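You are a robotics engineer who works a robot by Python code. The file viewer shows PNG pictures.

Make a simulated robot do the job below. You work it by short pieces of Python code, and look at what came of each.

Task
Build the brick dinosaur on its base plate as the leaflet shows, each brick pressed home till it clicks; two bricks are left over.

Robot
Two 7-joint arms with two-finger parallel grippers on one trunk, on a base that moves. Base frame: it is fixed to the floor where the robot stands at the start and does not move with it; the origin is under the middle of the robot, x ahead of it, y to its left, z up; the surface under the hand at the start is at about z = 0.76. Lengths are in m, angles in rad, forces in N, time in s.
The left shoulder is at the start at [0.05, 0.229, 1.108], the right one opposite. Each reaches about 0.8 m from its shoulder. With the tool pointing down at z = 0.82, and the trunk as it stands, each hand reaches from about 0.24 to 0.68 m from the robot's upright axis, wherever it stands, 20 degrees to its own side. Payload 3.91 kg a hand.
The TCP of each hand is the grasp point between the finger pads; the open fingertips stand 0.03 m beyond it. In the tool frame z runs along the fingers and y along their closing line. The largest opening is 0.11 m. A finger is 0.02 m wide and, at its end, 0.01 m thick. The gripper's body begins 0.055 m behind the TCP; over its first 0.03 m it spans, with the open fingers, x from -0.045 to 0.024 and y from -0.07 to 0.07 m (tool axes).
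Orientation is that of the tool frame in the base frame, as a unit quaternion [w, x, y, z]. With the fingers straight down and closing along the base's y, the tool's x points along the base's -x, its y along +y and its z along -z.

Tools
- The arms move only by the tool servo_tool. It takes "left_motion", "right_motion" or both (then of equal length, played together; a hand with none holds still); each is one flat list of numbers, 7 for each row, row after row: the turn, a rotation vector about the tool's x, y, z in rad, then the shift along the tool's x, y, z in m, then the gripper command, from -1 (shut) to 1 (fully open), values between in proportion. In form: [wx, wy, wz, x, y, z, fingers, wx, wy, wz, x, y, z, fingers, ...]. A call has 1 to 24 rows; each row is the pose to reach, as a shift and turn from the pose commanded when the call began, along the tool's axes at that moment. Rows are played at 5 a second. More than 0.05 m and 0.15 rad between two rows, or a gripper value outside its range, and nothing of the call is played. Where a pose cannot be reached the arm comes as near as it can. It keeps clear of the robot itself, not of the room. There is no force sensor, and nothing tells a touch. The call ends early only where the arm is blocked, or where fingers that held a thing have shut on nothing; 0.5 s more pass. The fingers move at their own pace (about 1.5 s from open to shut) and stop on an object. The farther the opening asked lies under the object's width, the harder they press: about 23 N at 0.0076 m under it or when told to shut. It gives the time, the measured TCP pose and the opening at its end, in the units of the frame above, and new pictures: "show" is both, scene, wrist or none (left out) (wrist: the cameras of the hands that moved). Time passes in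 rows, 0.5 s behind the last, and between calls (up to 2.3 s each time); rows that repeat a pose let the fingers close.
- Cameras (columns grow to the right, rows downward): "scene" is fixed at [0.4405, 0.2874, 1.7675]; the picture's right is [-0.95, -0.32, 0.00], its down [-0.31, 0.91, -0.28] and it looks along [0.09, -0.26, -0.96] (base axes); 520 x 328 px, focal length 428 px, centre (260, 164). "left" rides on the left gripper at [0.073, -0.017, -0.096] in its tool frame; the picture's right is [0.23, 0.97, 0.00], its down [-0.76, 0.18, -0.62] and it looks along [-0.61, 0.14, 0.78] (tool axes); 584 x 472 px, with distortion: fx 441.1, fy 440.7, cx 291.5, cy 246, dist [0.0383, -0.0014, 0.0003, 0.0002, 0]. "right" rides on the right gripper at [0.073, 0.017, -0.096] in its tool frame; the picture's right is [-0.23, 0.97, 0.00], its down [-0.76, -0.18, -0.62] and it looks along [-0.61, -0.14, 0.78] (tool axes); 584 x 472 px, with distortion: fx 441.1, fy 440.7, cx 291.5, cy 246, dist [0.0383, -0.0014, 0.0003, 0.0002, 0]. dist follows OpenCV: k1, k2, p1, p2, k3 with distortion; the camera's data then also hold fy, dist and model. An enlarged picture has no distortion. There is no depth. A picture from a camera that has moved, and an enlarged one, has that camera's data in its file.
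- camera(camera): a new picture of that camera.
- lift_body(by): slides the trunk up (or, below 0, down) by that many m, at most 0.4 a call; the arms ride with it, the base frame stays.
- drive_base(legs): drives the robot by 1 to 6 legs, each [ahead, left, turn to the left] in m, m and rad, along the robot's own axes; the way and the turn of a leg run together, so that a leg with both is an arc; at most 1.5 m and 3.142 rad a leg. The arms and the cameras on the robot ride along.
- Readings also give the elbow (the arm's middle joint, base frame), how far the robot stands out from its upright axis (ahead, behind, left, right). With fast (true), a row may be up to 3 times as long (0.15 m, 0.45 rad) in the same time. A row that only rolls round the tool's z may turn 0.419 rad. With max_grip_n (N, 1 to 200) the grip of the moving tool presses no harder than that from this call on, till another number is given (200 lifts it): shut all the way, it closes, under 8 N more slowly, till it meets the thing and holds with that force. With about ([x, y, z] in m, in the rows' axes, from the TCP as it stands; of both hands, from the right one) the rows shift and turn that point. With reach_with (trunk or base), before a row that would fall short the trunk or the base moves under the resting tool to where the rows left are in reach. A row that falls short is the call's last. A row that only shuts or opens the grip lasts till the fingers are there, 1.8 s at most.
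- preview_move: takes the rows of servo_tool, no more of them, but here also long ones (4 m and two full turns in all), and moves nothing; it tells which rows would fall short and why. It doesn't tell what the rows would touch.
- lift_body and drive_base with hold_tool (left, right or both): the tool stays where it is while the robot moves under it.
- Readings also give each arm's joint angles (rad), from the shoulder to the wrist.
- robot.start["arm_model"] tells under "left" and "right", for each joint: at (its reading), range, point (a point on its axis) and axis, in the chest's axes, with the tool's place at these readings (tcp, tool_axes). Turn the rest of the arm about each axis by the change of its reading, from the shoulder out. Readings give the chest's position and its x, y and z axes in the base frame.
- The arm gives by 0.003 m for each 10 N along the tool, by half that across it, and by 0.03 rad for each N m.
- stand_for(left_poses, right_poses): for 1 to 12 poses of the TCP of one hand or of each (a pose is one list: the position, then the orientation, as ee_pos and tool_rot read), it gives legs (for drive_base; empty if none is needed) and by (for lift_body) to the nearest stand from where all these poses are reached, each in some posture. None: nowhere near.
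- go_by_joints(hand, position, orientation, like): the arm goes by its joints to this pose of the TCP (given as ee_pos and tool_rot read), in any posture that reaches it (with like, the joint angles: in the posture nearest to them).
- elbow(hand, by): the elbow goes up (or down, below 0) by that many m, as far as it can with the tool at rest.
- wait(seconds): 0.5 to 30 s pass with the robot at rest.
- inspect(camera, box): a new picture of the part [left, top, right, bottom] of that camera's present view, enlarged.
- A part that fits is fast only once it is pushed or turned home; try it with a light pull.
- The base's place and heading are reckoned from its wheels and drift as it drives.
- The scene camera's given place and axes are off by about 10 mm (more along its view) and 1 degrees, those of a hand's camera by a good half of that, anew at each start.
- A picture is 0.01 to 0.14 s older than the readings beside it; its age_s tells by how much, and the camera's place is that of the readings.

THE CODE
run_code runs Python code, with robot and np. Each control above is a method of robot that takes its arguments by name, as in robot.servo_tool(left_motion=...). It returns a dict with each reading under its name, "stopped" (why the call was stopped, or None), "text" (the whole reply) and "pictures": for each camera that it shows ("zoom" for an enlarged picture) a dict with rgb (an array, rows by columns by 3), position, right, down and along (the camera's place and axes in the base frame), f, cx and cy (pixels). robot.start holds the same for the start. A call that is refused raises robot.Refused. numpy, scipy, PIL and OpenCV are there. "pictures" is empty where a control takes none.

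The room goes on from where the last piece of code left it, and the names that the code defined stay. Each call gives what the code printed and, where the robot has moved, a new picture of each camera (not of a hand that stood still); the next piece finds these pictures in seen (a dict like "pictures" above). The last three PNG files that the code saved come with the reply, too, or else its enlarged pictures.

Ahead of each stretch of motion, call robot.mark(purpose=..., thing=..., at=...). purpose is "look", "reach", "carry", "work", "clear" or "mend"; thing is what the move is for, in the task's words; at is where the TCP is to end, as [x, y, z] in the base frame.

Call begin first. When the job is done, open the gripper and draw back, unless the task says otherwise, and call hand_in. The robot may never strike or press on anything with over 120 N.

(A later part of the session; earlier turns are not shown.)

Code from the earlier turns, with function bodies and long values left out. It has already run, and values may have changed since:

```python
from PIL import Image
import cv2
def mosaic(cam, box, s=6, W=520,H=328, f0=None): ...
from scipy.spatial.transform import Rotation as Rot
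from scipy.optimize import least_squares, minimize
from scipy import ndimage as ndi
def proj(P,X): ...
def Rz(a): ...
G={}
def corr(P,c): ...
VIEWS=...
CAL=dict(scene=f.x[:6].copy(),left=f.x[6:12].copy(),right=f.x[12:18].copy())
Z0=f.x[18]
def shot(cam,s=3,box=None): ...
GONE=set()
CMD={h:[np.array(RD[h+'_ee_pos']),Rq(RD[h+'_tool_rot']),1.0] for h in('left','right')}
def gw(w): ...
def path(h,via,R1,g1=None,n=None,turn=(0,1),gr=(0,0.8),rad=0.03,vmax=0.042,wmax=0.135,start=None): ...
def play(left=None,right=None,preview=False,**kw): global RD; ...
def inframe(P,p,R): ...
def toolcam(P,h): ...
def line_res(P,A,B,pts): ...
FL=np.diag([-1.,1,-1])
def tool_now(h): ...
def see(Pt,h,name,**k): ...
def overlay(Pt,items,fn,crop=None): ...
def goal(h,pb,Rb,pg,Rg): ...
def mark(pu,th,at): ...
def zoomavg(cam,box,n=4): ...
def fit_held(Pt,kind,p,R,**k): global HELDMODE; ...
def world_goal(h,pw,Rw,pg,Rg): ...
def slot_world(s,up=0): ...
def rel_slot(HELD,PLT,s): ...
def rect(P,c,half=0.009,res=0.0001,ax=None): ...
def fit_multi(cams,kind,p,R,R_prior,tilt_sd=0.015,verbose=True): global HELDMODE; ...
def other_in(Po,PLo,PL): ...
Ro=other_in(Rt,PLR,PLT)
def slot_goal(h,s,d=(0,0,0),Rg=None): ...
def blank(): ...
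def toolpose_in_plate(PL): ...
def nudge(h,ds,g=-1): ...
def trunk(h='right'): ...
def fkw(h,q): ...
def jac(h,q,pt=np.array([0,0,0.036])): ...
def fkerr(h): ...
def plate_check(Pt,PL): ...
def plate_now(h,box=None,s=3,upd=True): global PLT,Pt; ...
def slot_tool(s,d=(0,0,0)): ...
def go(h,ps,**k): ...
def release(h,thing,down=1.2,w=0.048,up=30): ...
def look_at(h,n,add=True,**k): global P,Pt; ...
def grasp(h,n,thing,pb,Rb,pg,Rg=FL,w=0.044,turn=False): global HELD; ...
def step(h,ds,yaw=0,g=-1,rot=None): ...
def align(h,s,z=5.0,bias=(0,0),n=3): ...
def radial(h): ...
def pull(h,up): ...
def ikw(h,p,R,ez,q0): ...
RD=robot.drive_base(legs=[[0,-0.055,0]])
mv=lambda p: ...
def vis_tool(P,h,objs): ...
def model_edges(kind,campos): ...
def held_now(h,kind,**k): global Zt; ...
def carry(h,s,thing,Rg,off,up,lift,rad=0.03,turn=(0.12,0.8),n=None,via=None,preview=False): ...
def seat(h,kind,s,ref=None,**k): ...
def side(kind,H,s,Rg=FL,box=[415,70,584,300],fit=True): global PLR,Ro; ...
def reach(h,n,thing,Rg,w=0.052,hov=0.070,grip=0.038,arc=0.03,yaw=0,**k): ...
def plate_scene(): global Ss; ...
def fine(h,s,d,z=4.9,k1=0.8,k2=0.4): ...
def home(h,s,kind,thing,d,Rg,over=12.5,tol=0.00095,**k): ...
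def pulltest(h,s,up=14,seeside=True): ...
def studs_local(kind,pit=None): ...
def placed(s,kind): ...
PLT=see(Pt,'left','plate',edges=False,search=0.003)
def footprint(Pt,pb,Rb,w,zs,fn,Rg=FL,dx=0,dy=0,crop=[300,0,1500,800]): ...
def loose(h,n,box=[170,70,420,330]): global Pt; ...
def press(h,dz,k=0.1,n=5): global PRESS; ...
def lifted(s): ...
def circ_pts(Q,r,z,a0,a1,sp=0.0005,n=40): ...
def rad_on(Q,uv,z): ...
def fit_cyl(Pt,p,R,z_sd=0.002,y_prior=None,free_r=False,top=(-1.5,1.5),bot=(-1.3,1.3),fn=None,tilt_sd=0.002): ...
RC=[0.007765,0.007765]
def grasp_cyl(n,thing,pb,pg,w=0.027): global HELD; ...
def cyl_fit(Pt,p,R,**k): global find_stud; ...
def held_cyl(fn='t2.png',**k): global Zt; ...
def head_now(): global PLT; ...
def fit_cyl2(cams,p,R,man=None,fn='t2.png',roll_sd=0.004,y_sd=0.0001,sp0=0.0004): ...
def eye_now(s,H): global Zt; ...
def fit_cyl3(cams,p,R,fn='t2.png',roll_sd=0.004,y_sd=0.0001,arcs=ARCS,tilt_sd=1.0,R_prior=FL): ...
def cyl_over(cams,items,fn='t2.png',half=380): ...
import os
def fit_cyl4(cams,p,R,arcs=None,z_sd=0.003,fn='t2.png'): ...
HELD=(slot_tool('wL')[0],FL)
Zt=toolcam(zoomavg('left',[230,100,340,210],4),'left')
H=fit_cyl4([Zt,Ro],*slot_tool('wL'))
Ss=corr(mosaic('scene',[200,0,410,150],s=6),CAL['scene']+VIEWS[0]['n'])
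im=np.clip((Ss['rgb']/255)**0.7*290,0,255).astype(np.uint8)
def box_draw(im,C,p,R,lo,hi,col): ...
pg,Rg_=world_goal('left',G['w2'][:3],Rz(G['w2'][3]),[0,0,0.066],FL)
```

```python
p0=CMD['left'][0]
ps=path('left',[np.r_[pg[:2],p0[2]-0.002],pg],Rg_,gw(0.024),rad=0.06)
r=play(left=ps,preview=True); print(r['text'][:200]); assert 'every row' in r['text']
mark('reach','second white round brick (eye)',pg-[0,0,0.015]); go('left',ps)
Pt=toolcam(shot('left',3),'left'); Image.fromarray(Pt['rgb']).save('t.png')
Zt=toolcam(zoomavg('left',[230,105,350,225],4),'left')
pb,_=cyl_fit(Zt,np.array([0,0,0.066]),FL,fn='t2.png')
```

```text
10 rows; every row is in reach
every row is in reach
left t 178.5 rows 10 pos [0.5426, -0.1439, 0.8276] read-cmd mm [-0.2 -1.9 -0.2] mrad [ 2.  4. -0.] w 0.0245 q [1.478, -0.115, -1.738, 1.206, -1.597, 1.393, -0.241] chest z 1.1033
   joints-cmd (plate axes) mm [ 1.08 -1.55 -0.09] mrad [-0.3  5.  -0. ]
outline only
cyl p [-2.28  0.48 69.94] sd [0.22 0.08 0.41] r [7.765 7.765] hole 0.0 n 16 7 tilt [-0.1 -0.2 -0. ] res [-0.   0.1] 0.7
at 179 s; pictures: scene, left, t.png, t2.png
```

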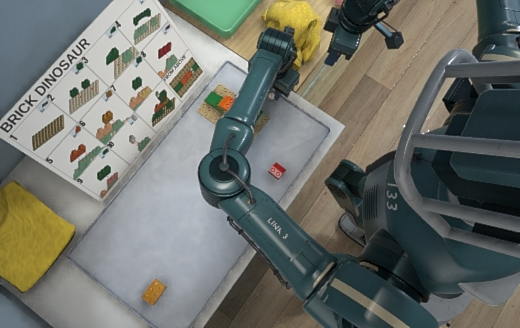

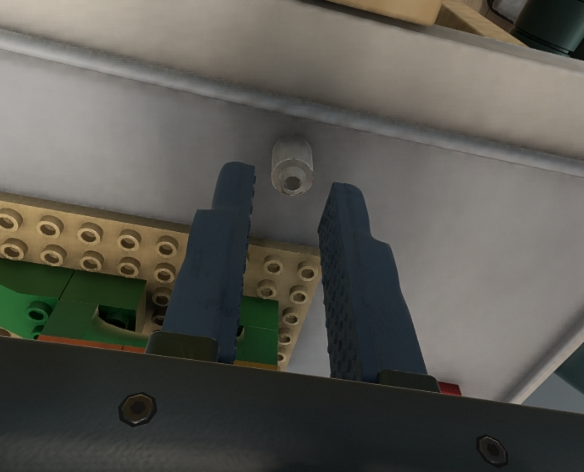

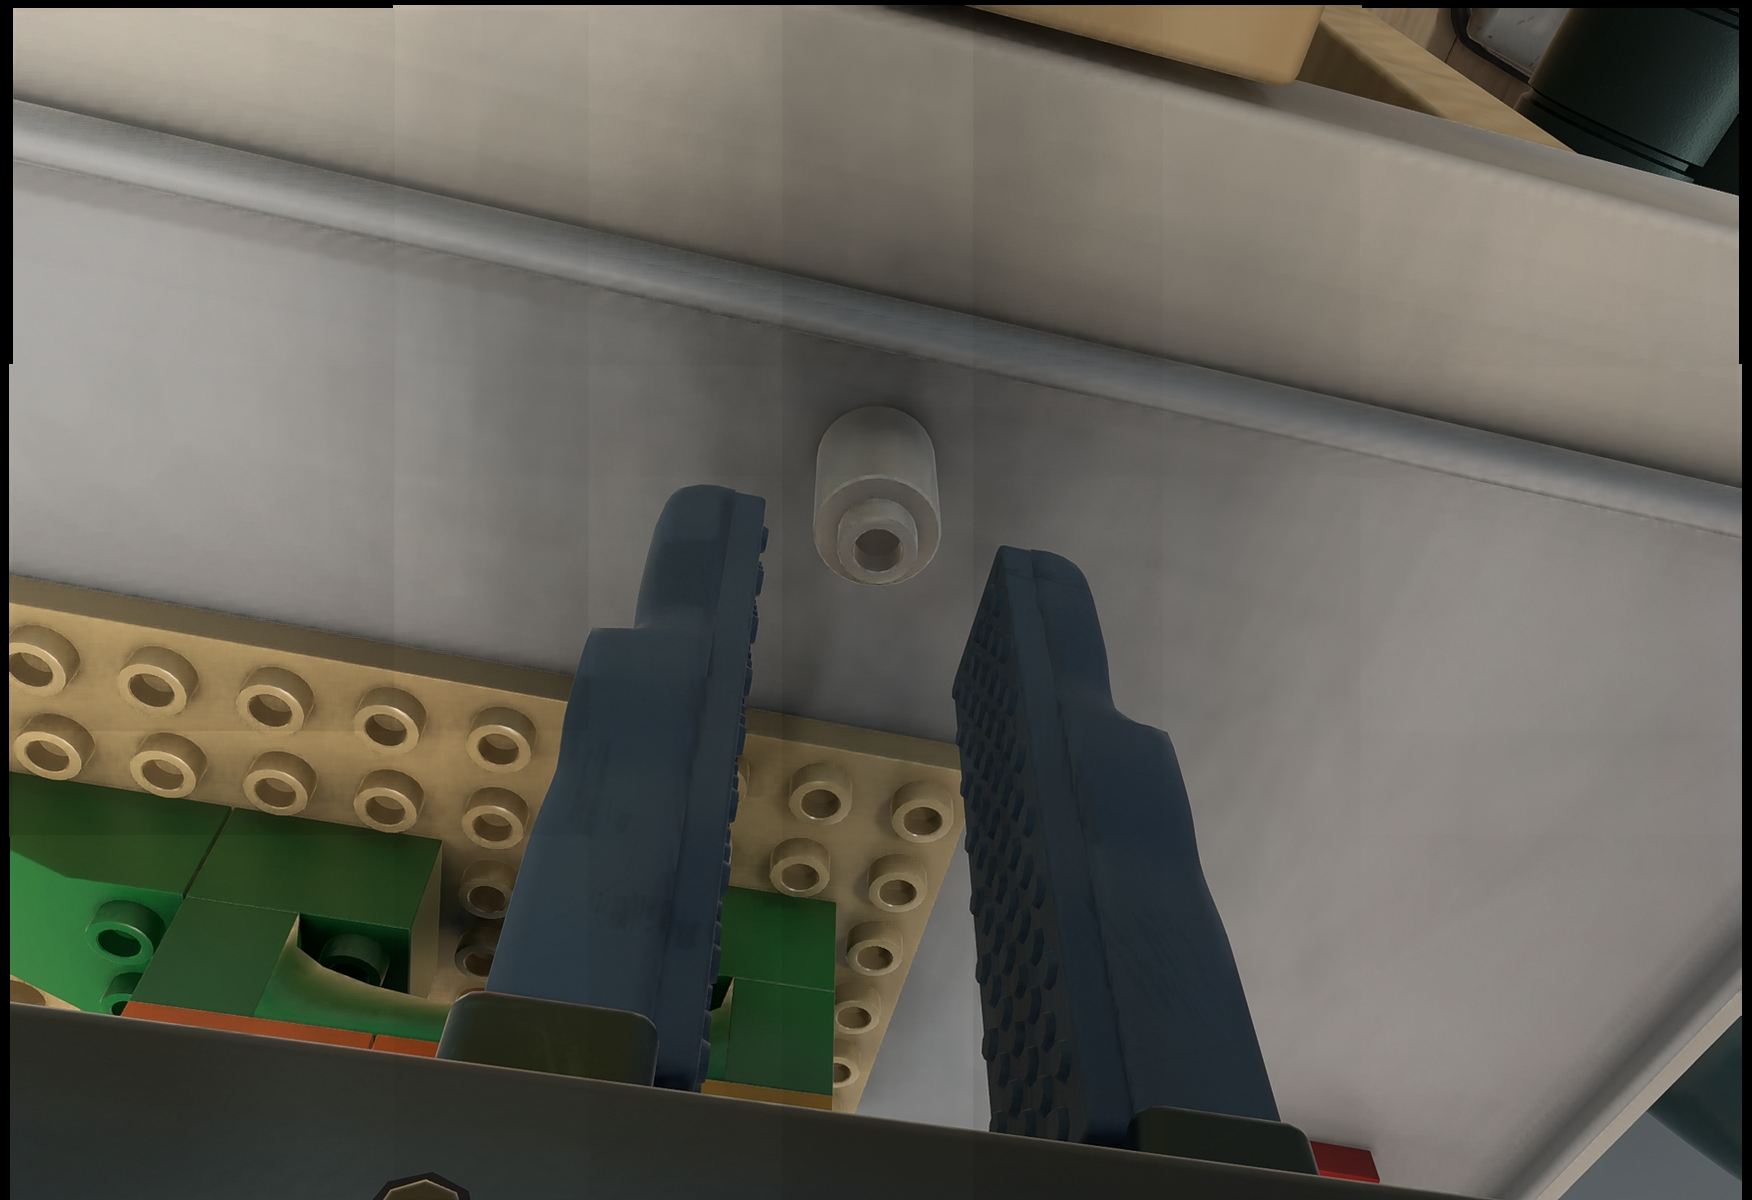

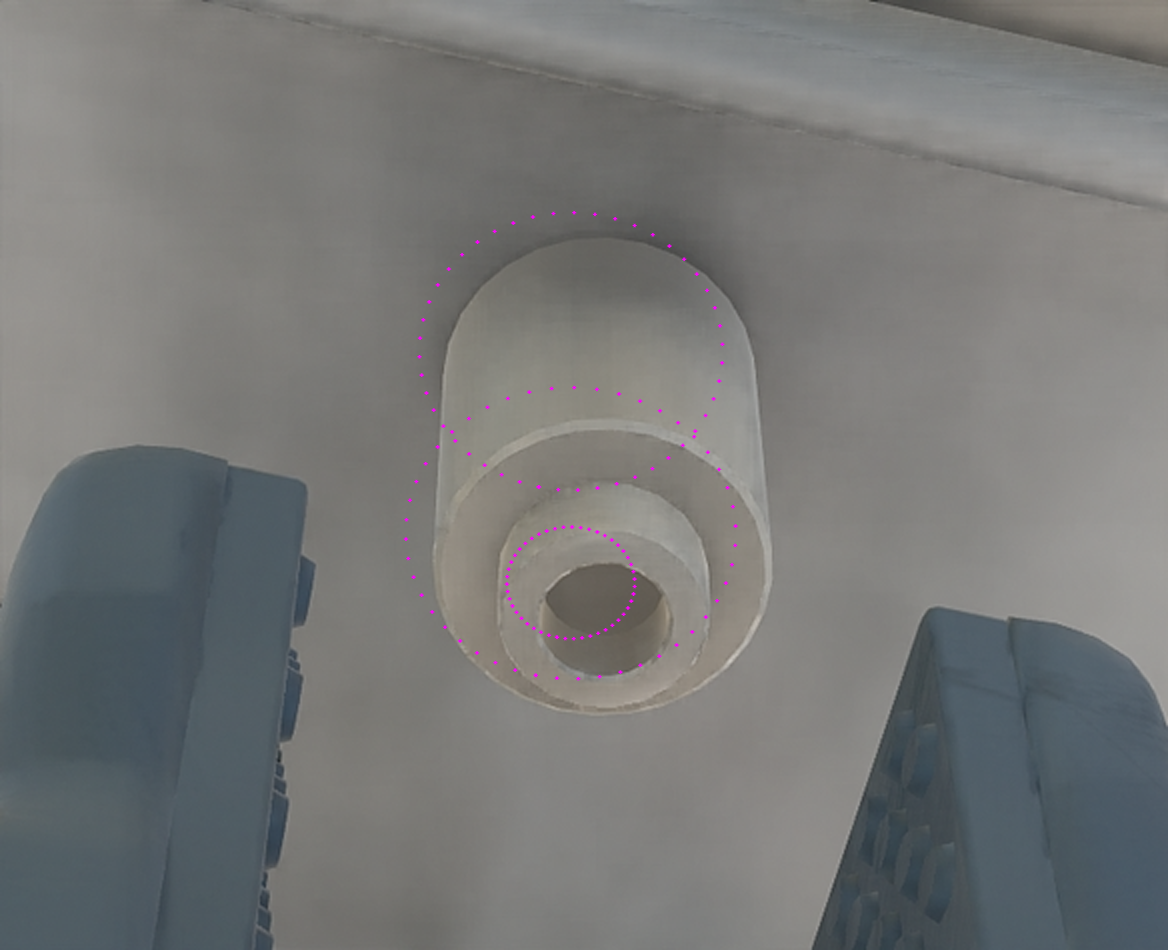

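```python
plate_now('left',upd=False)
def cyl_search(C,p,R,rng=0.003,st=0.00015):
    im=cv2.GaussianBlur(C['rgb'].astype(np.float32),(0,0),1.5); gm=np.sqrt(np.minimum(np.linalg.norm(np.stack(np.gradient(im,axis=(0,1)),-1).reshape(*im.shape[:2],-1),axis=2),6))
    Q=inframe(C,p,R); az=np.arctan2(Q['position'][1],Q['position'][0]); th=np.linspace(-1,1,21)
    X=np.vstack([np.c_[r_*np.cos(az+a+th*b),r_*np.sin(az+a+th*b),th*0+z] for r_,z,a,b in((RC[0],.00025,0,1.3),(RC[0],.01895,0,1.0),(RC[0],.01895,np.pi,1.0),(.00297,.0232,0,3.1))])
    best=None
    for dx in np.arange(-rng,rng,st):
        for dy in np.arange(-rng,rng,st):
            uv=proj(Q,X+[dx,dy,0]); s_=ndi.map_coordinates(gm,[uv[:,1],uv[:,0]],order=1).mean()
            if best is None or s_>best[0]: best=(s_,p+R@[dx,dy,0])
    return best[1]
def fit_cyl5(C,p,R,z_sd,tilt_sd,arcs=None,fn='t2.png'):
    arcs=arcs or [(RC[0],.00025,0,1.3),(RC[0],.01895,np.pi,1.3),(RC[0],.01895,0,1.3),(.00297,.0232,0,np.pi)]
    def model(x): return p+R@x[:3],R@Rot.from_rotvec([x[3],x[4],0]).as_matrix()
    x=np.zeros(5); C.setdefault('_f',C['rgb'].astype(np.float32))
    for it in range(4):
        Q=inframe(C,*model(x)); az=np.arctan2(Q['position'][1],Q['position'][0])
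        D=[(r_,z,circ_pts(Q,r_,z,az+a-b,az+a+b,0.0003 if it<2 else 0.0002)) for r_,z,a,b in arcs]; D=[d for d in D if len(d[2])]
        def fun(x):
            Q=inframe(C,*model(x)); r=np.concatenate([(rad_on(Q,uv,z)-r_)/(0.00008 if it else 0.0003) for r_,z,uv in D]); r=np.sign(r)*np.sqrt(np.log1p(r**2))
            return np.r_[r,x[2]/z_sd,x[3:]/tilt_sd]
        f=least_squares(fun,x,x_scale=1e-3,method='lm'); x=f.x
    pp,RR=model(x); print('cyl p',(pp*1e3).round(2),'tilt',(x[3:]*1e3).round(1),'n',[len(a[2]) for a in D],'res',np.median(np.abs(f.fun)).round(2))
    if fn: cyl_over([C],[(pp,RR)],fn)
    return pp,RR
def on_tray():
    n=PLT[1][:,2]; p=np.array([0,0,PLT[0]@n/n[2]]); R=PLT[1]@Rz(np.pi/2); print('tray at',p)
    return fit_cyl5(Zt,cyl_search(Zt,p,R),R,0.0001,0.001)
pb,_=on_tray()
```

```text
plate base studs 17 res px 0.13 0.23 edges [] p mm [-93.48 -51.17  65.59] rot mrad [-0.6  1.9  1. ] sd [0.03 0.01 0.03 0.85 0.47 0.43] r 2.947
   plate edges hit (-y,+y,near,far) [22, 0, 28, 0] world [ 0.6189 -0.0697  0.7619] -17.59
tray at [0.     0.     0.0656]
cyl p [-1.29  1.74 65.61] tilt [-0.4 -1.1] n [40, 38, 37, 31] res 0.25
at 179 s; pictures: t2.png
```

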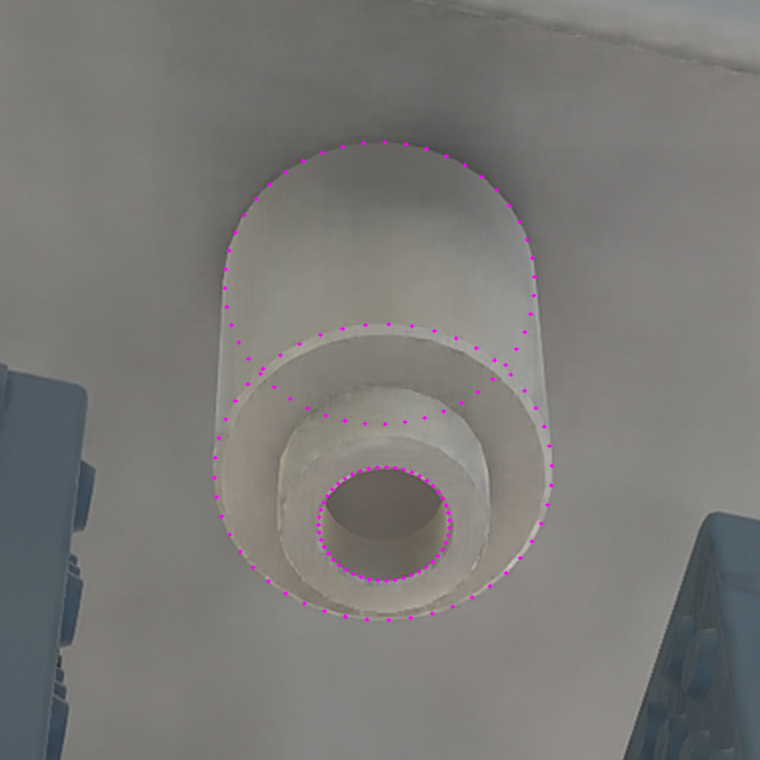

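```python
p=CMD['left'][0]+CMD['left'][1]@(pb-np.array([0,0.0002,0.0524]))
ps=path('left',[p],CMD['left'][1],gw(0.014),n=4); mark('reach','second white round brick (eye)',p-[0,0,0.0012]); go('left',ps)
plate_now('left',upd=False); Zt=toolcam(zoomavg('left',[235,130,345,240],4),'left'); pb,_=on_tray()
```

```text
left t 179.6 rows 4 pos [0.5417, -0.1426, 0.8144] read-cmd mm [-0.  -2.3 -0.2] mrad [ 0.  3. -3.] w 0.0143 q [1.457, -0.112, -1.756, 1.213, -1.613, 1.372, -0.236] chest z 1.1033
   joints-cmd (plate axes) mm [-0.76 -1.26 -0.34] mrad [ 0.5  5.1 -3.6]
plate base studs 13 res px 0.17 0.27 edges [] p mm [-91.78 -53.62  52.54] rot mrad [-0.4  0.4 -0.1] sd [0.04 0.02 0.04 1.04 0.53 0.49] r 2.95
   plate edges hit (-y,+y,near,far) [21, 0, 18, 0] world [ 0.6202 -0.071   0.7617] -17.66
tray at [0.     0.     0.0527]
cyl p [ 0.41 -0.81 52.8 ] tilt [-0.5 -0.4] n [40, 31, 27, 36] res 0.46
at 180 s; pictures: scene, left, t2.png
```

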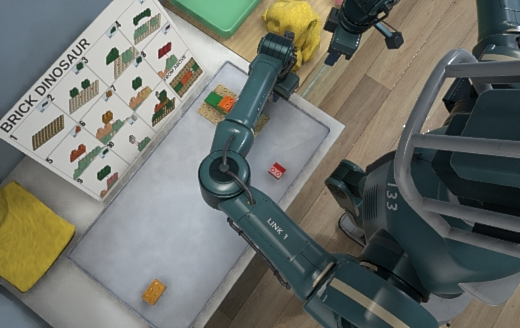

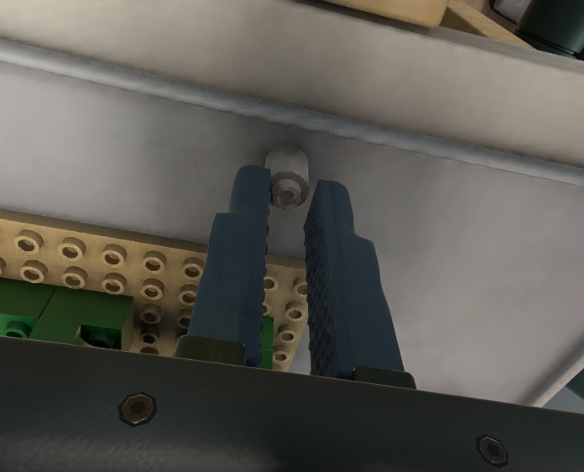

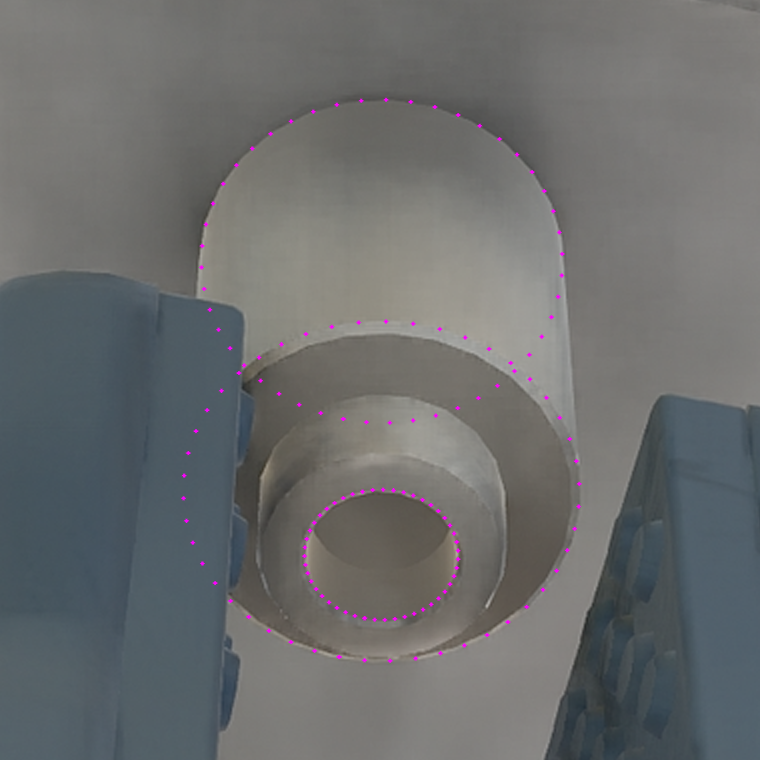

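```python
R=CMD['left'][1]; p0=CMD['left'][0]
ps=[(p0+R@np.array([0,-0.0006,0.0004]),R,gw(0.0108)),(p0+R@np.array([0,-0.0006,0.0008]),R,gw(0.0108)),(p0+R@np.array([0,-0.0005,0.0018]),R,gw(0.0108))]
ps.append((ps[-1][0],R,-1)); mark('reach','second white round brick (eye)',ps[-1][0]); go('left',ps); GONE.add('w2')
plate_now('left',upd=False); Zt=toolcam(zoomavg('left',[240,130,350,240],4),'left')
n=PLT[1][:,2]; p=np.array([0.0004,0.0002,PLT[0]@n/n[2]]); print('tray',p)
HARC=[(RC[0],.00025,0,1.3),(RC[0],.01895,0.15,0.5),(RC[0],.01895,np.pi,0.3),(.00297,.0232,0,np.pi)]
HELD=fit_cyl5(Zt,cyl_search(Zt,p,FL,0.0015,0.0001),FL,0.0002,0.02,HARC)
```

```text
left t 180.8 rows 4 pos [0.5436, -0.1417, 0.8134] read-cmd mm [ 1.4 -1.2  0.6] mrad [ 0.  3. -3.] w 0.008 q [1.456, -0.113, -1.758, 1.203, -1.614, 1.37, -0.243] chest z 1.1033
   joints-cmd (plate axes) mm [ 1.57 -0.38  0.43] mrad [ 1.6  2.6 -2.3]
plate base studs 11 res px 0.13 0.19 edges [] p mm [-91.77 -52.21  50.94] rot mrad [-1.   0.5 -1.4] sd [0.05 0.02 0.05 1.3  0.62 0.59] r 2.946
   plate edges hit (-y,+y,near,far) [21, 0, 6, 0] world [ 0.6207 -0.0697  0.7623] -17.73
tray [0.0004 0.0002 0.051 ]
cyl p [ 0.31  0.09 51.36] tilt [-0.4 -0.9] n [40, 26, 40, 35] res 0.28
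at 181 s; pictures: scene, left, t2.png
```

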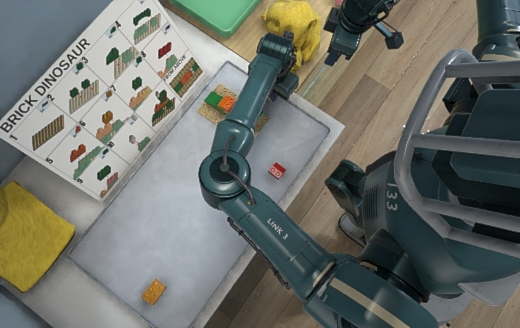

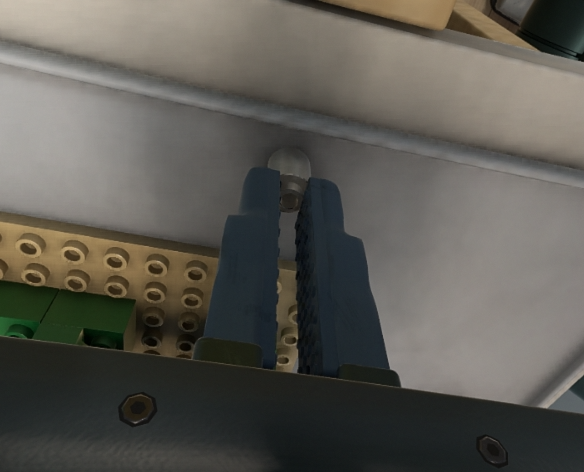

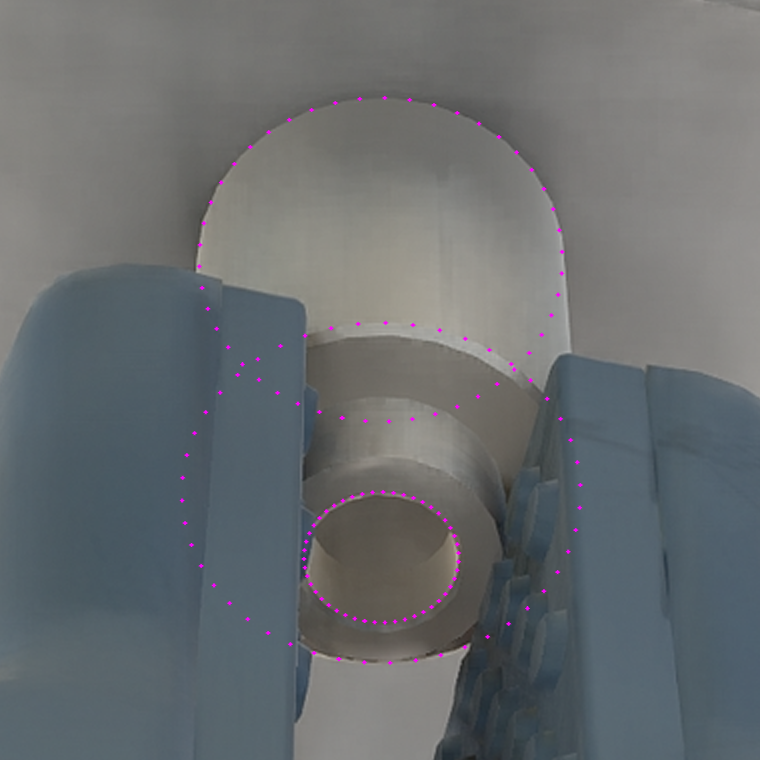

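```python
HELD=(np.array([0.0004,0.0001,0.0512]),FL); G['plate']=np.array([0.6200,-0.0699,Z0,np.radians(-17.66)])
off=[-0.0005,-0.0017]; pw,Rw=slot_world('wR',0.0066); A=Rz(G['plate'][3]); pt_,_=world_goal('left',pw+A@np.r_[off,0],Rw,HELD[0],FL); p0=CMD['left'][0]
via=[np.r_[p0[:2],p0[2]+0.04],np.r_[p0[:2]+0.15*(pt_-p0)[:2],pt_[2]+0.022],pt_+A@[0,-0.006,0.022]]
r,ps=carry('left','wR','second white round brick (eye)',FL,off,0.0066,0.15,rad=0.045,via=via,preview=True); print(r['text'][:100])
for p,_,_ in ps: print(((A.T@(p-[0,0,.0512]-slot_world('wR',0)[0]))*1e3).round(1))
```

```text
12 rows; every row is in reach
every row is in reach
[ -12.7  -82.8 -104.1]
[-12.7 -82.8 -88.7]
[-12.5 -81.5 -63.3]
[-12.1 -78.5 -34.7]
[-11.4 -74.4  -6.2]
[ -9.4 -62.1  19.3]
[ -5.1 -36.2  28.4]
[ -1.1 -11.4  24.9]
[-0.2 -2.6 13.3]
[-0.2 -1.1  8.4]
[-0.2 -1.1  7.2]
[-0.2 -1.1  6.4]
at 181 s; pictures: scene
```

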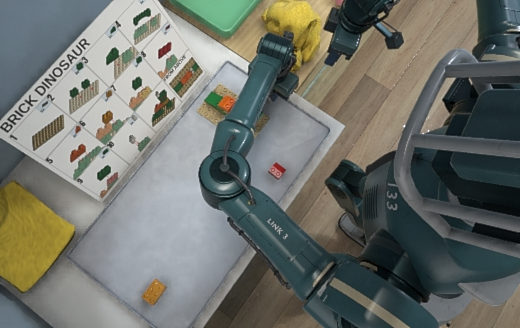

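```python
carry('left','wR','second white round brick (eye)',FL,[-0.0005,-0.002],0.0066,0.15,rad=0.045,via=via)
def eye2_now(fn='t2.png'):
    global HELD,Zt,PLT
    plate_now('left',upd=False); PLT=(PLT[0]+PLT[1]@np.array([-0.03,0.08,-0.15])*1e-3,PLT[1])
    Zt=toolcam(zoomavg('left',[240,130,350,240],4),'left'); side('cyl',HELD,'wR',fit=False); os.remove('t.png')
    rel_slot(HELD,PLT,'wR')
    H=fit_cyl5(Zt,HELD[0],FL,0.0001,0.05,HARC,fn=None); d=rel_slot(H,PLT,'wR')
    H2=fit_cyl4([Zt,Ro],*H,arcs=[HARC,[(RC[0],.00025,0,1.3),(RC[0],.01895,0,1.4)]],fn=None); rel_slot(H2,PLT,'wR')
    cyl_over([Zt,Ro],[H,slot_tool('wL')],fn); return H,d
H,(d,w)=eye2_now()
```

```text
left t 183.6 rows 12 pos [0.5802, -0.0671, 0.9282] read-cmd mm [ 1.4 -0.4 -0.2] mrad [ 0.  0. -3.] w 0.008 q [1.662, 0.162, -1.641, 1.478, -1.475, 1.524, -0.271] chest z 1.1029
   joints-cmd (plate axes) mm [ 0.66 -1.3  -0.83] mrad [-0.4  1.  -2.7]
plate base studs 21 res px 0.25 0.62 edges [] p mm [-10.82 -39.84 165.42] rot mrad [-0.5 -0.5 -0.4] sd [0.01 0.01 0.04 0.32 0.28 0.17] r 3.011
   plate edges hit (-y,+y,near,far) [2, 15, 21, 8] world [ 0.6214 -0.069   0.7628] -17.68
resting hand (array([-141.0857, -186.9767,  218.4144]), array([  24.4325, -138.0161,  308.9484]))
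>> brick - place (plate axes) mm [ 0.12 -3.26  5.59] mrad [ 0.5  0.5 -2.4]
cyl p [ 0.43  0.13 51.1 ] tilt [-0.7 -1. ] n [40, 30, 37, 36] res 0.46
>> brick - place (plate axes) mm [ 0.09 -3.28  5.68] mrad [ 1.5 -0.2 -2.4]
cyl p [ 0.43  0.12 51.06] n [40, 30, 38, 37, 40, 16] res 0.27
>> brick - place (plate axes) mm [ 0.1  -3.29  5.73] mrad [ 3.  -0.7 -2.4]
at 184 s; pictures: scene, left, t2.png
```

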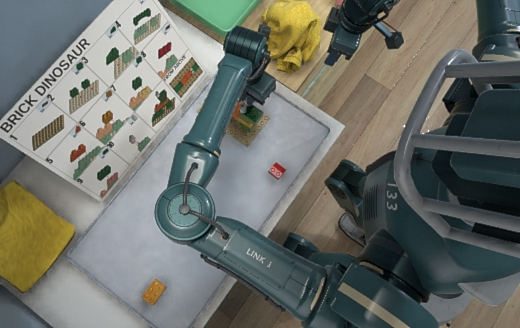

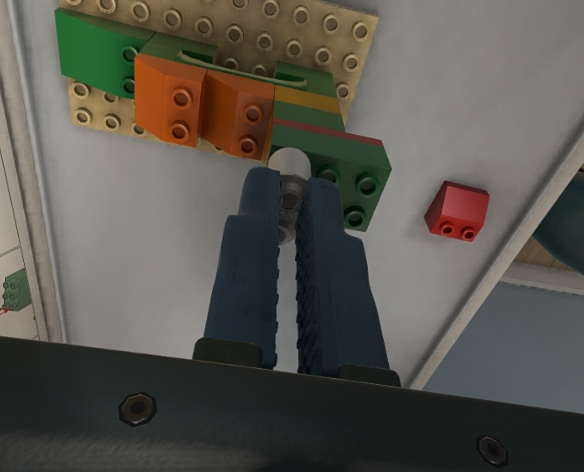

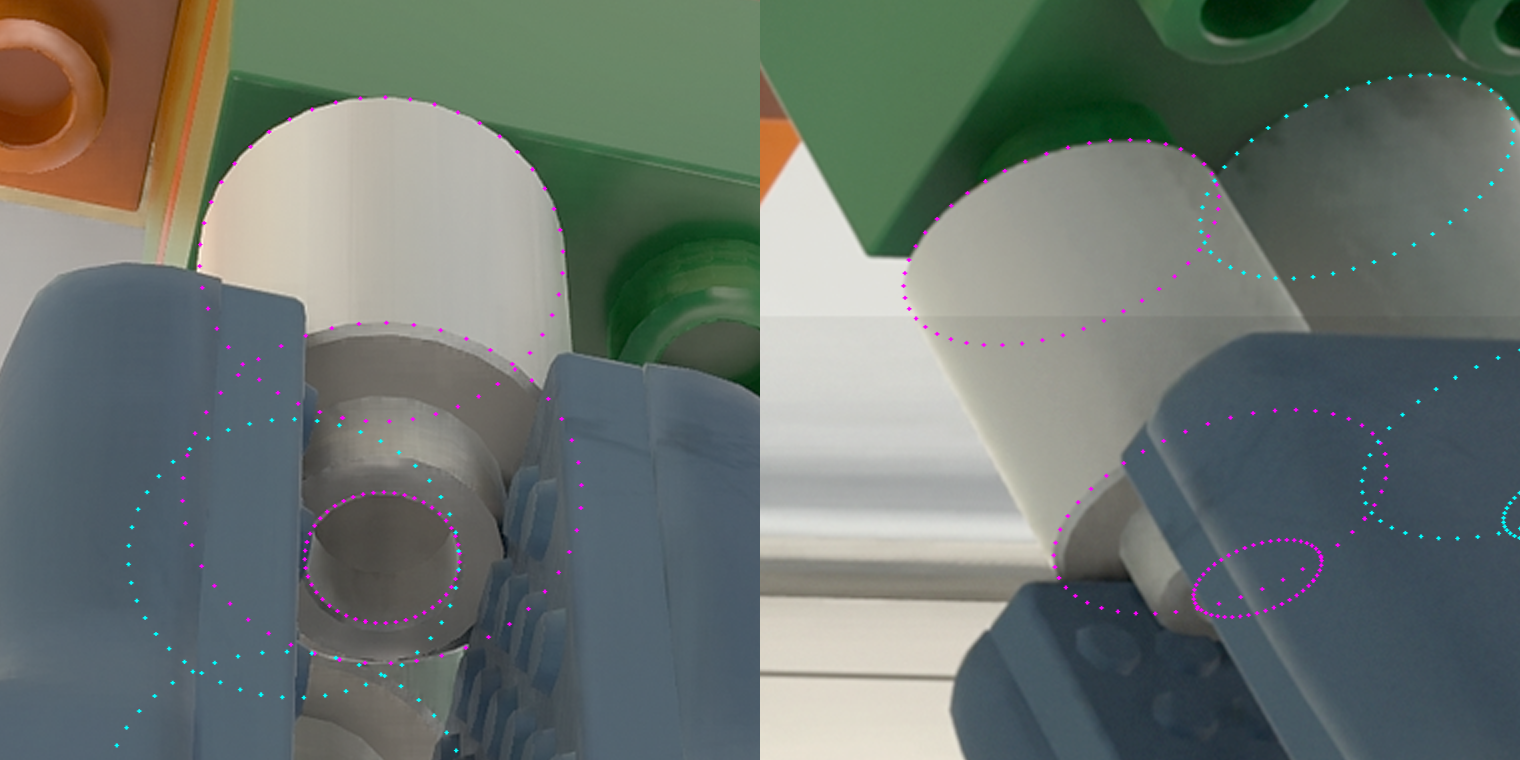

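```python
HELD=(np.array([0.00043,0.00012,0.0511]),FL)
go('left',step('left',[(0.05,1.6,-0.1),(0.1,2.6,-0.4)]))
H,(d,w)=eye2_now()
```

```text
left t 184.2 rows 2 pos [0.5805, -0.0671, 0.9276] read-cmd mm [ 0.8 -2.9 -0.4] mrad [-2. -1. -3.] w 0.008 q [1.663, 0.169, -1.641, 1.484, -1.475, 1.524, -0.274] chest z 1.1029
   joints-cmd (plate axes) mm [ 0.71 -1.67 -0.04] mrad [-0.6  0.4 -4.7]
plate base studs 23 res px 0.3 0.83 edges [] p mm [ -8.56 -38.99 165.84] rot mrad [-0.6 -0.9 -0.3] sd [0.01 0.01 0.04 0.26 0.25 0.16] r 3.011
   plate edges hit (-y,+y,near,far) [0, 25, 21, 6] world [ 0.6204 -0.0712  0.7618] -17.68
resting hand (array([-141.1158, -186.8962,  218.4357]), array([  24.5405, -137.9899,  309.1388]))
>> brick - place (plate axes) mm [ 0.82 -0.91  6.06] mrad [-0.6 -0.7 -2.5]
cyl p [ 0.48  0.13 51.01] tilt [ 0.4 -0.9] n [40, 30, 39, 35] res 0.25
>> brick - place (plate axes) mm [ 0.8  -0.95  6.15] mrad [ 0.4 -0.3 -2.5]
cyl p [ 0.48  0.12 50.99] n [40, 30, 38, 35, 40, 16] res 0.27
>> brick - place (plate axes) mm [ 0.82 -0.96  6.17] mrad [ 1.3 -1.1 -2.5]
at 184 s; pictures: scene, t2.png
```

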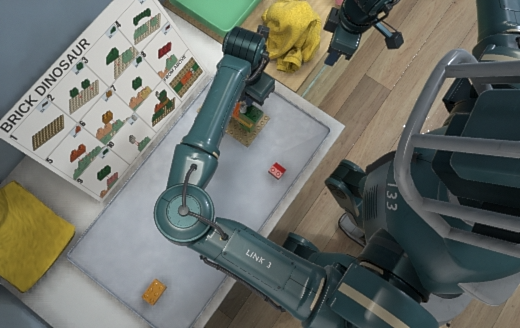

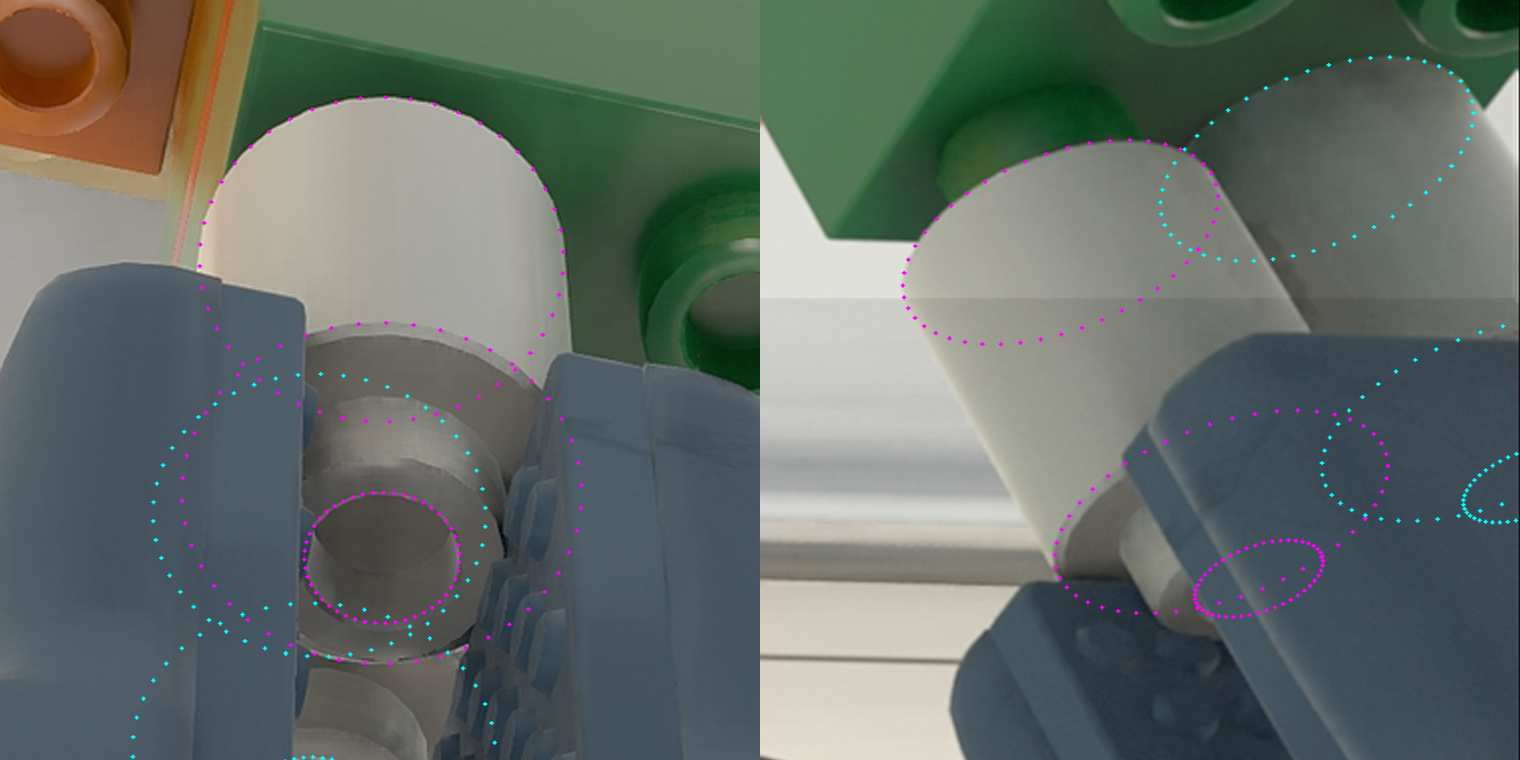

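```python
go('left',step('left',[(-0.65,0.8,-0.8),(-0.45,0.7,-1.4)]))
H,(d,w)=eye2_now()
```

```text
left t 184.7 rows 2 pos [0.5803, -0.0646, 0.9258] read-cmd mm [ 0.8 -1.2 -0.8] mrad [-0. -3. -3.] w 0.008 q [1.662, 0.173, -1.642, 1.491, -1.477, 1.522, -0.271] chest z 1.1029
   joints-cmd (plate axes) mm [ 0.35 -1.46  0.53] mrad [-0.8 -0.4 -4.7]
plate base studs 24 res px 0.33 1.08 edges [] p mm [ -7.83 -39.95 165.11] rot mrad [ 0.8 -2.3  0.3] sd [0.01 0.01 0.04 0.23 0.23 0.16] r 3.013
   plate edges hit (-y,+y,near,far) [0, 24, 21, 7] world [ 0.6212 -0.0694  0.7608] -17.64
resting hand (array([-141.0693, -186.9668,  218.3943]), array([  24.5769, -137.9058,  309.1264]))
>> brick - place (plate axes) mm [-0.12 -0.17  5.35] mrad [-0.4 -0.5 -3.1]
cyl p [ 0.48  0.12 51.  ] tilt [-0.1 -1.1] n [40, 30, 39, 35] res 0.26
>> brick - place (plate axes) mm [-0.12 -0.22  5.44] mrad [ 0.7 -0.6 -3.1]
cyl p [ 0.32  0.14 51.39] n [40, 30, 40, 37, 40, 10] res 0.48
>> brick - place (plate axes) mm [-0.14 -0.06  5.05] mrad [-1.4 -2.7 -3.1]
at 185 s; pictures: scene, t2.png
```

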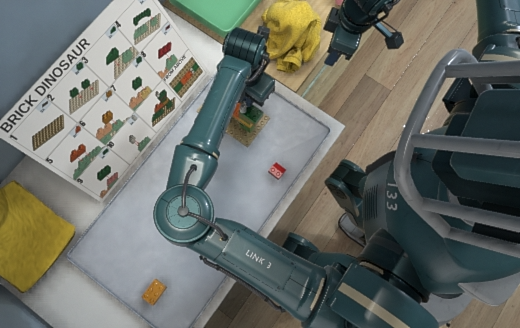

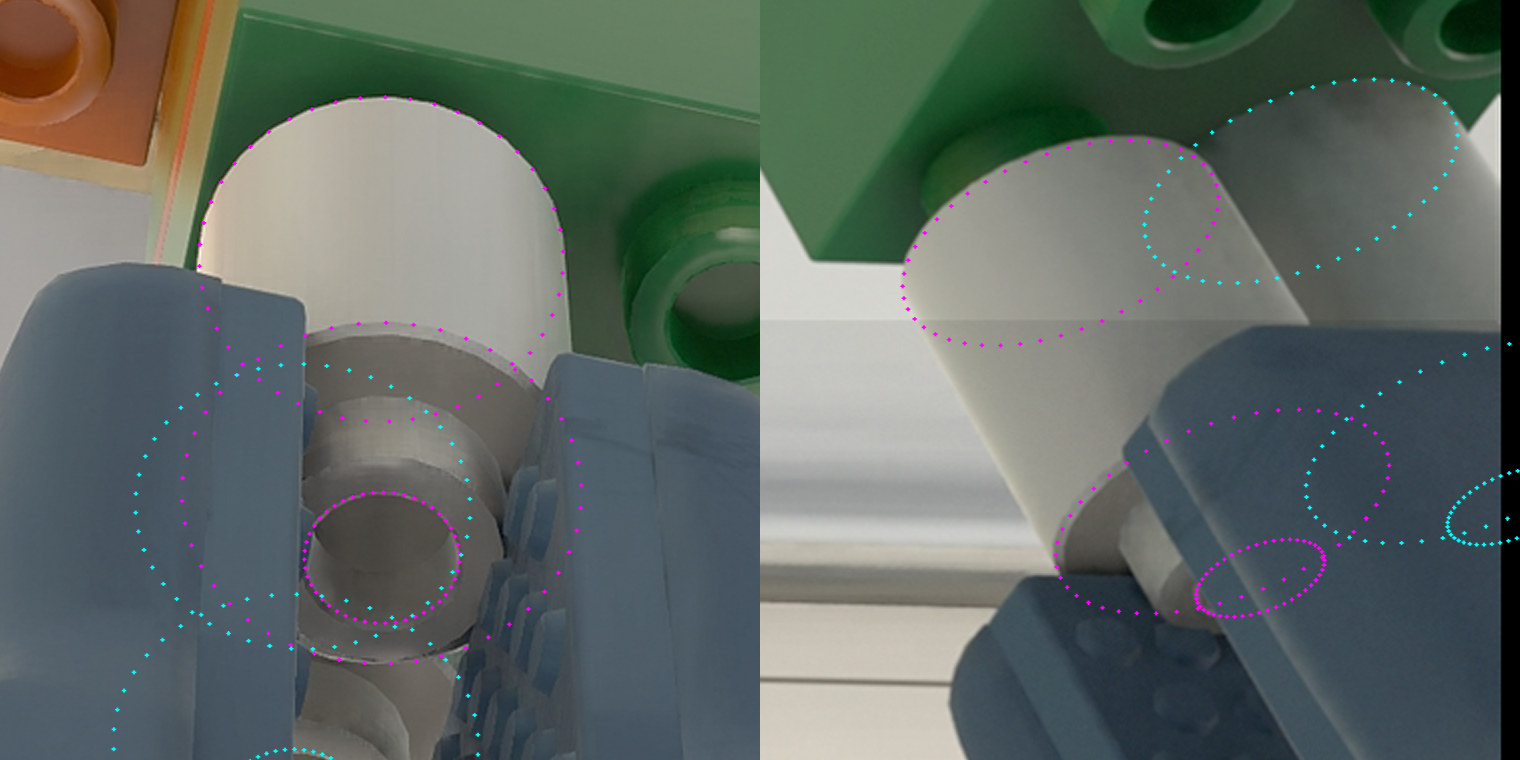

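```python
go('left',step('left',[(0.1,0.1,-1.7),(0.1,0.25,-3.4)]))
H,(d,w)=eye2_now()
```

```text
left t 185.4 rows 2 pos [0.5797, -0.0652, 0.925] read-cmd mm [ 0.1 -2.   1.8] mrad [-2. -1. -3.] w 0.008 q [1.658, 0.176, -1.644, 1.494, -1.48, 1.518, -0.269] chest z 1.103
   joints-cmd (plate axes) mm [ 0.12 -0.97  1.77] mrad [-2.   0.2 -2.6]
plate base studs 21 res px 0.33 0.78 edges [] p mm [ -7.56 -39.74 162.71] rot mrad [ 0.2 -0.1 -2.7] sd [0.01 0.01 0.04 0.3  0.27 0.17] r 3.014
   plate edges hit (-y,+y,near,far) [0, 25, 22, 6] world [ 0.62   -0.0704  0.7623] -17.82
resting hand (array([-139.9556, -187.552 ,  218.5022]), array([  24.7995, -137.8238,  311.6291]))
>> brick - place (plate axes) mm [0.   0.09 2.91] mrad [-1.4 -1.5 -0. ]
cyl p [ 0.5   0.14 50.96] tilt [-0.4 -1.3] n [40, 30, 35, 36] res 0.26
>> brick - place (plate axes) mm [-0.01  0.02  3.04] mrad [-0.1 -1.9 -0. ]
cyl p [ 0.48  0.14 50.99] n [40, 31, 35, 36, 40, 16] res 0.26
>> brick - place (plate axes) mm [-0.01  0.04  3.02] mrad [ 0.8 -2.5 -0. ]
at 185 s; pictures: scene, t2.png
```

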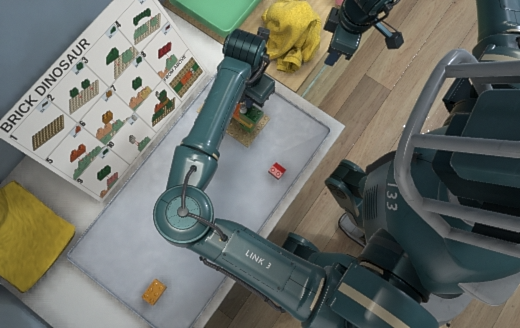

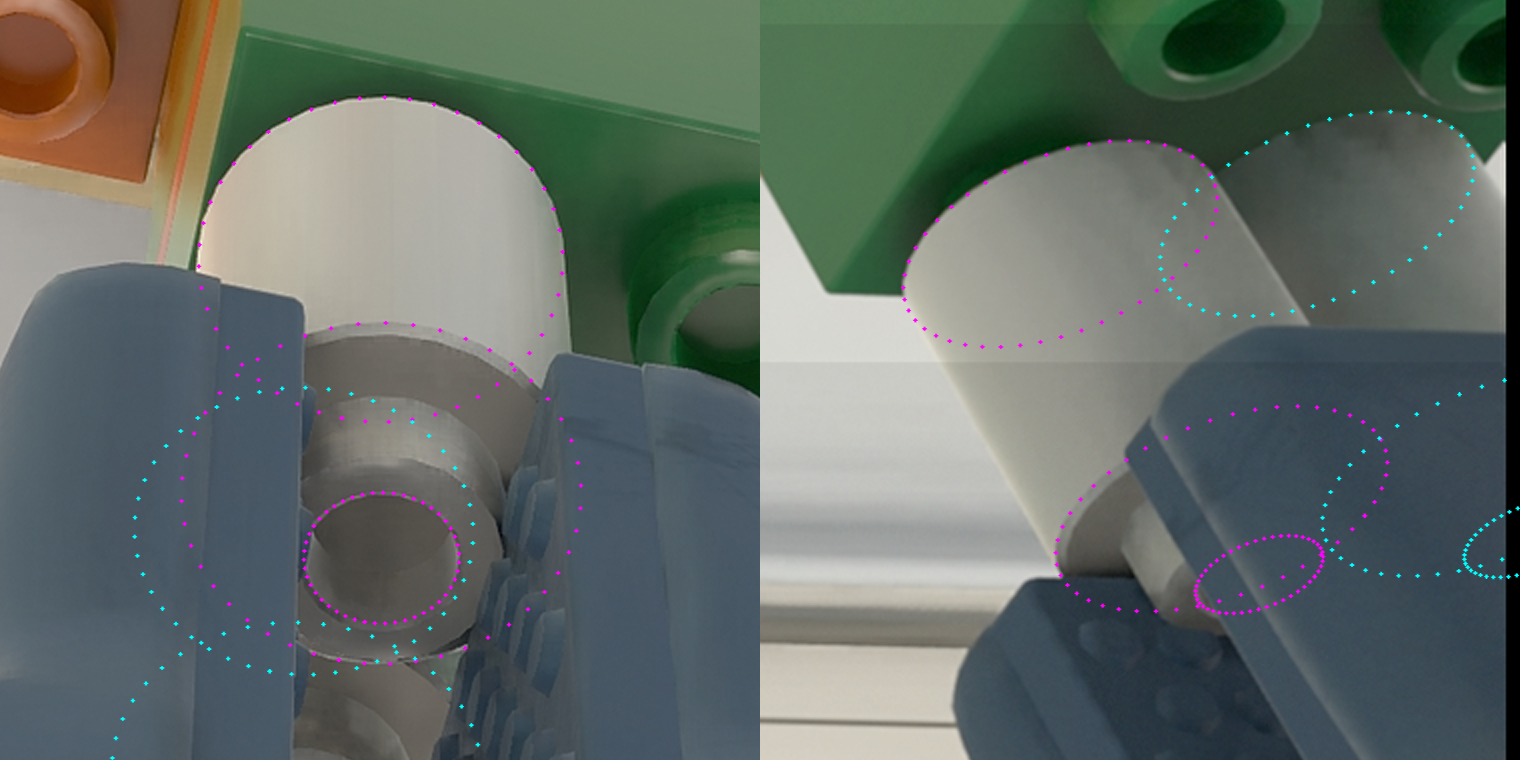

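```python
T=[(-0.1,0.35,-2.2),(-0.2,0.7,-4.8),(-0.3,1.0,-7.2),(-0.4,1.25,-8.8)]; PRESS=np.array(T[-1])
mark('work','second white round brick (eye)',np.array(RD['left_ee_pos'])-[0,0,0.003]); go('left',step('left',T))
H,(d,w)=eye2_now()
```

```text
left t 186.3 rows 4 pos [0.5795, -0.0647, 0.922] read-cmd mm [-0.1 -2.8  7.6] mrad [-7. -0. -6.] w 0.0081 q [1.651, 0.178, -1.648, 1.496, -1.487, 1.51, -0.271] chest z 1.1032
   joints-cmd (plate axes) mm [ 0.81 -1.9   6.67] mrad [-4.  -0.8 -4.7]
plate base studs 22 res px 0.33 1.15 edges [] p mm [ -7.84 -39.61 159.58] rot mrad [-2.5 -0.1 -4.5] sd [0.01 0.01 0.04 0.25 0.25 0.16] r 3.01
   plate edges hit (-y,+y,near,far) [1, 24, 22, 6] world [ 0.6196 -0.0706  0.7625] -17.92
resting hand (array([-140.5721, -187.7247,  218.7143]), array([  25.0752, -138.8123,  311.7788]))
>> brick - place (plate axes) mm [ 0.03  0.16 -0.23] mrad [-4.3 -2.4 -1.1]
cyl p [ 0.47  0.19 50.95] tilt [ 1.1 -2.8] n [40, 30, 40, 37] res 0.26
>> brick - place (plate axes) mm [-0.04  0.12 -0.08] mrad [-1.5 -1.3 -1.1]
cyl p [ 0.47  0.17 50.97] n [40, 31, 40, 37, 40, 23] res 0.46
>> brick - place (plate axes) mm [-0.02  0.11 -0.1 ] mrad [-1.3 -2.7 -1.1]
at 186 s; pictures: scene, left, t2.png
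```

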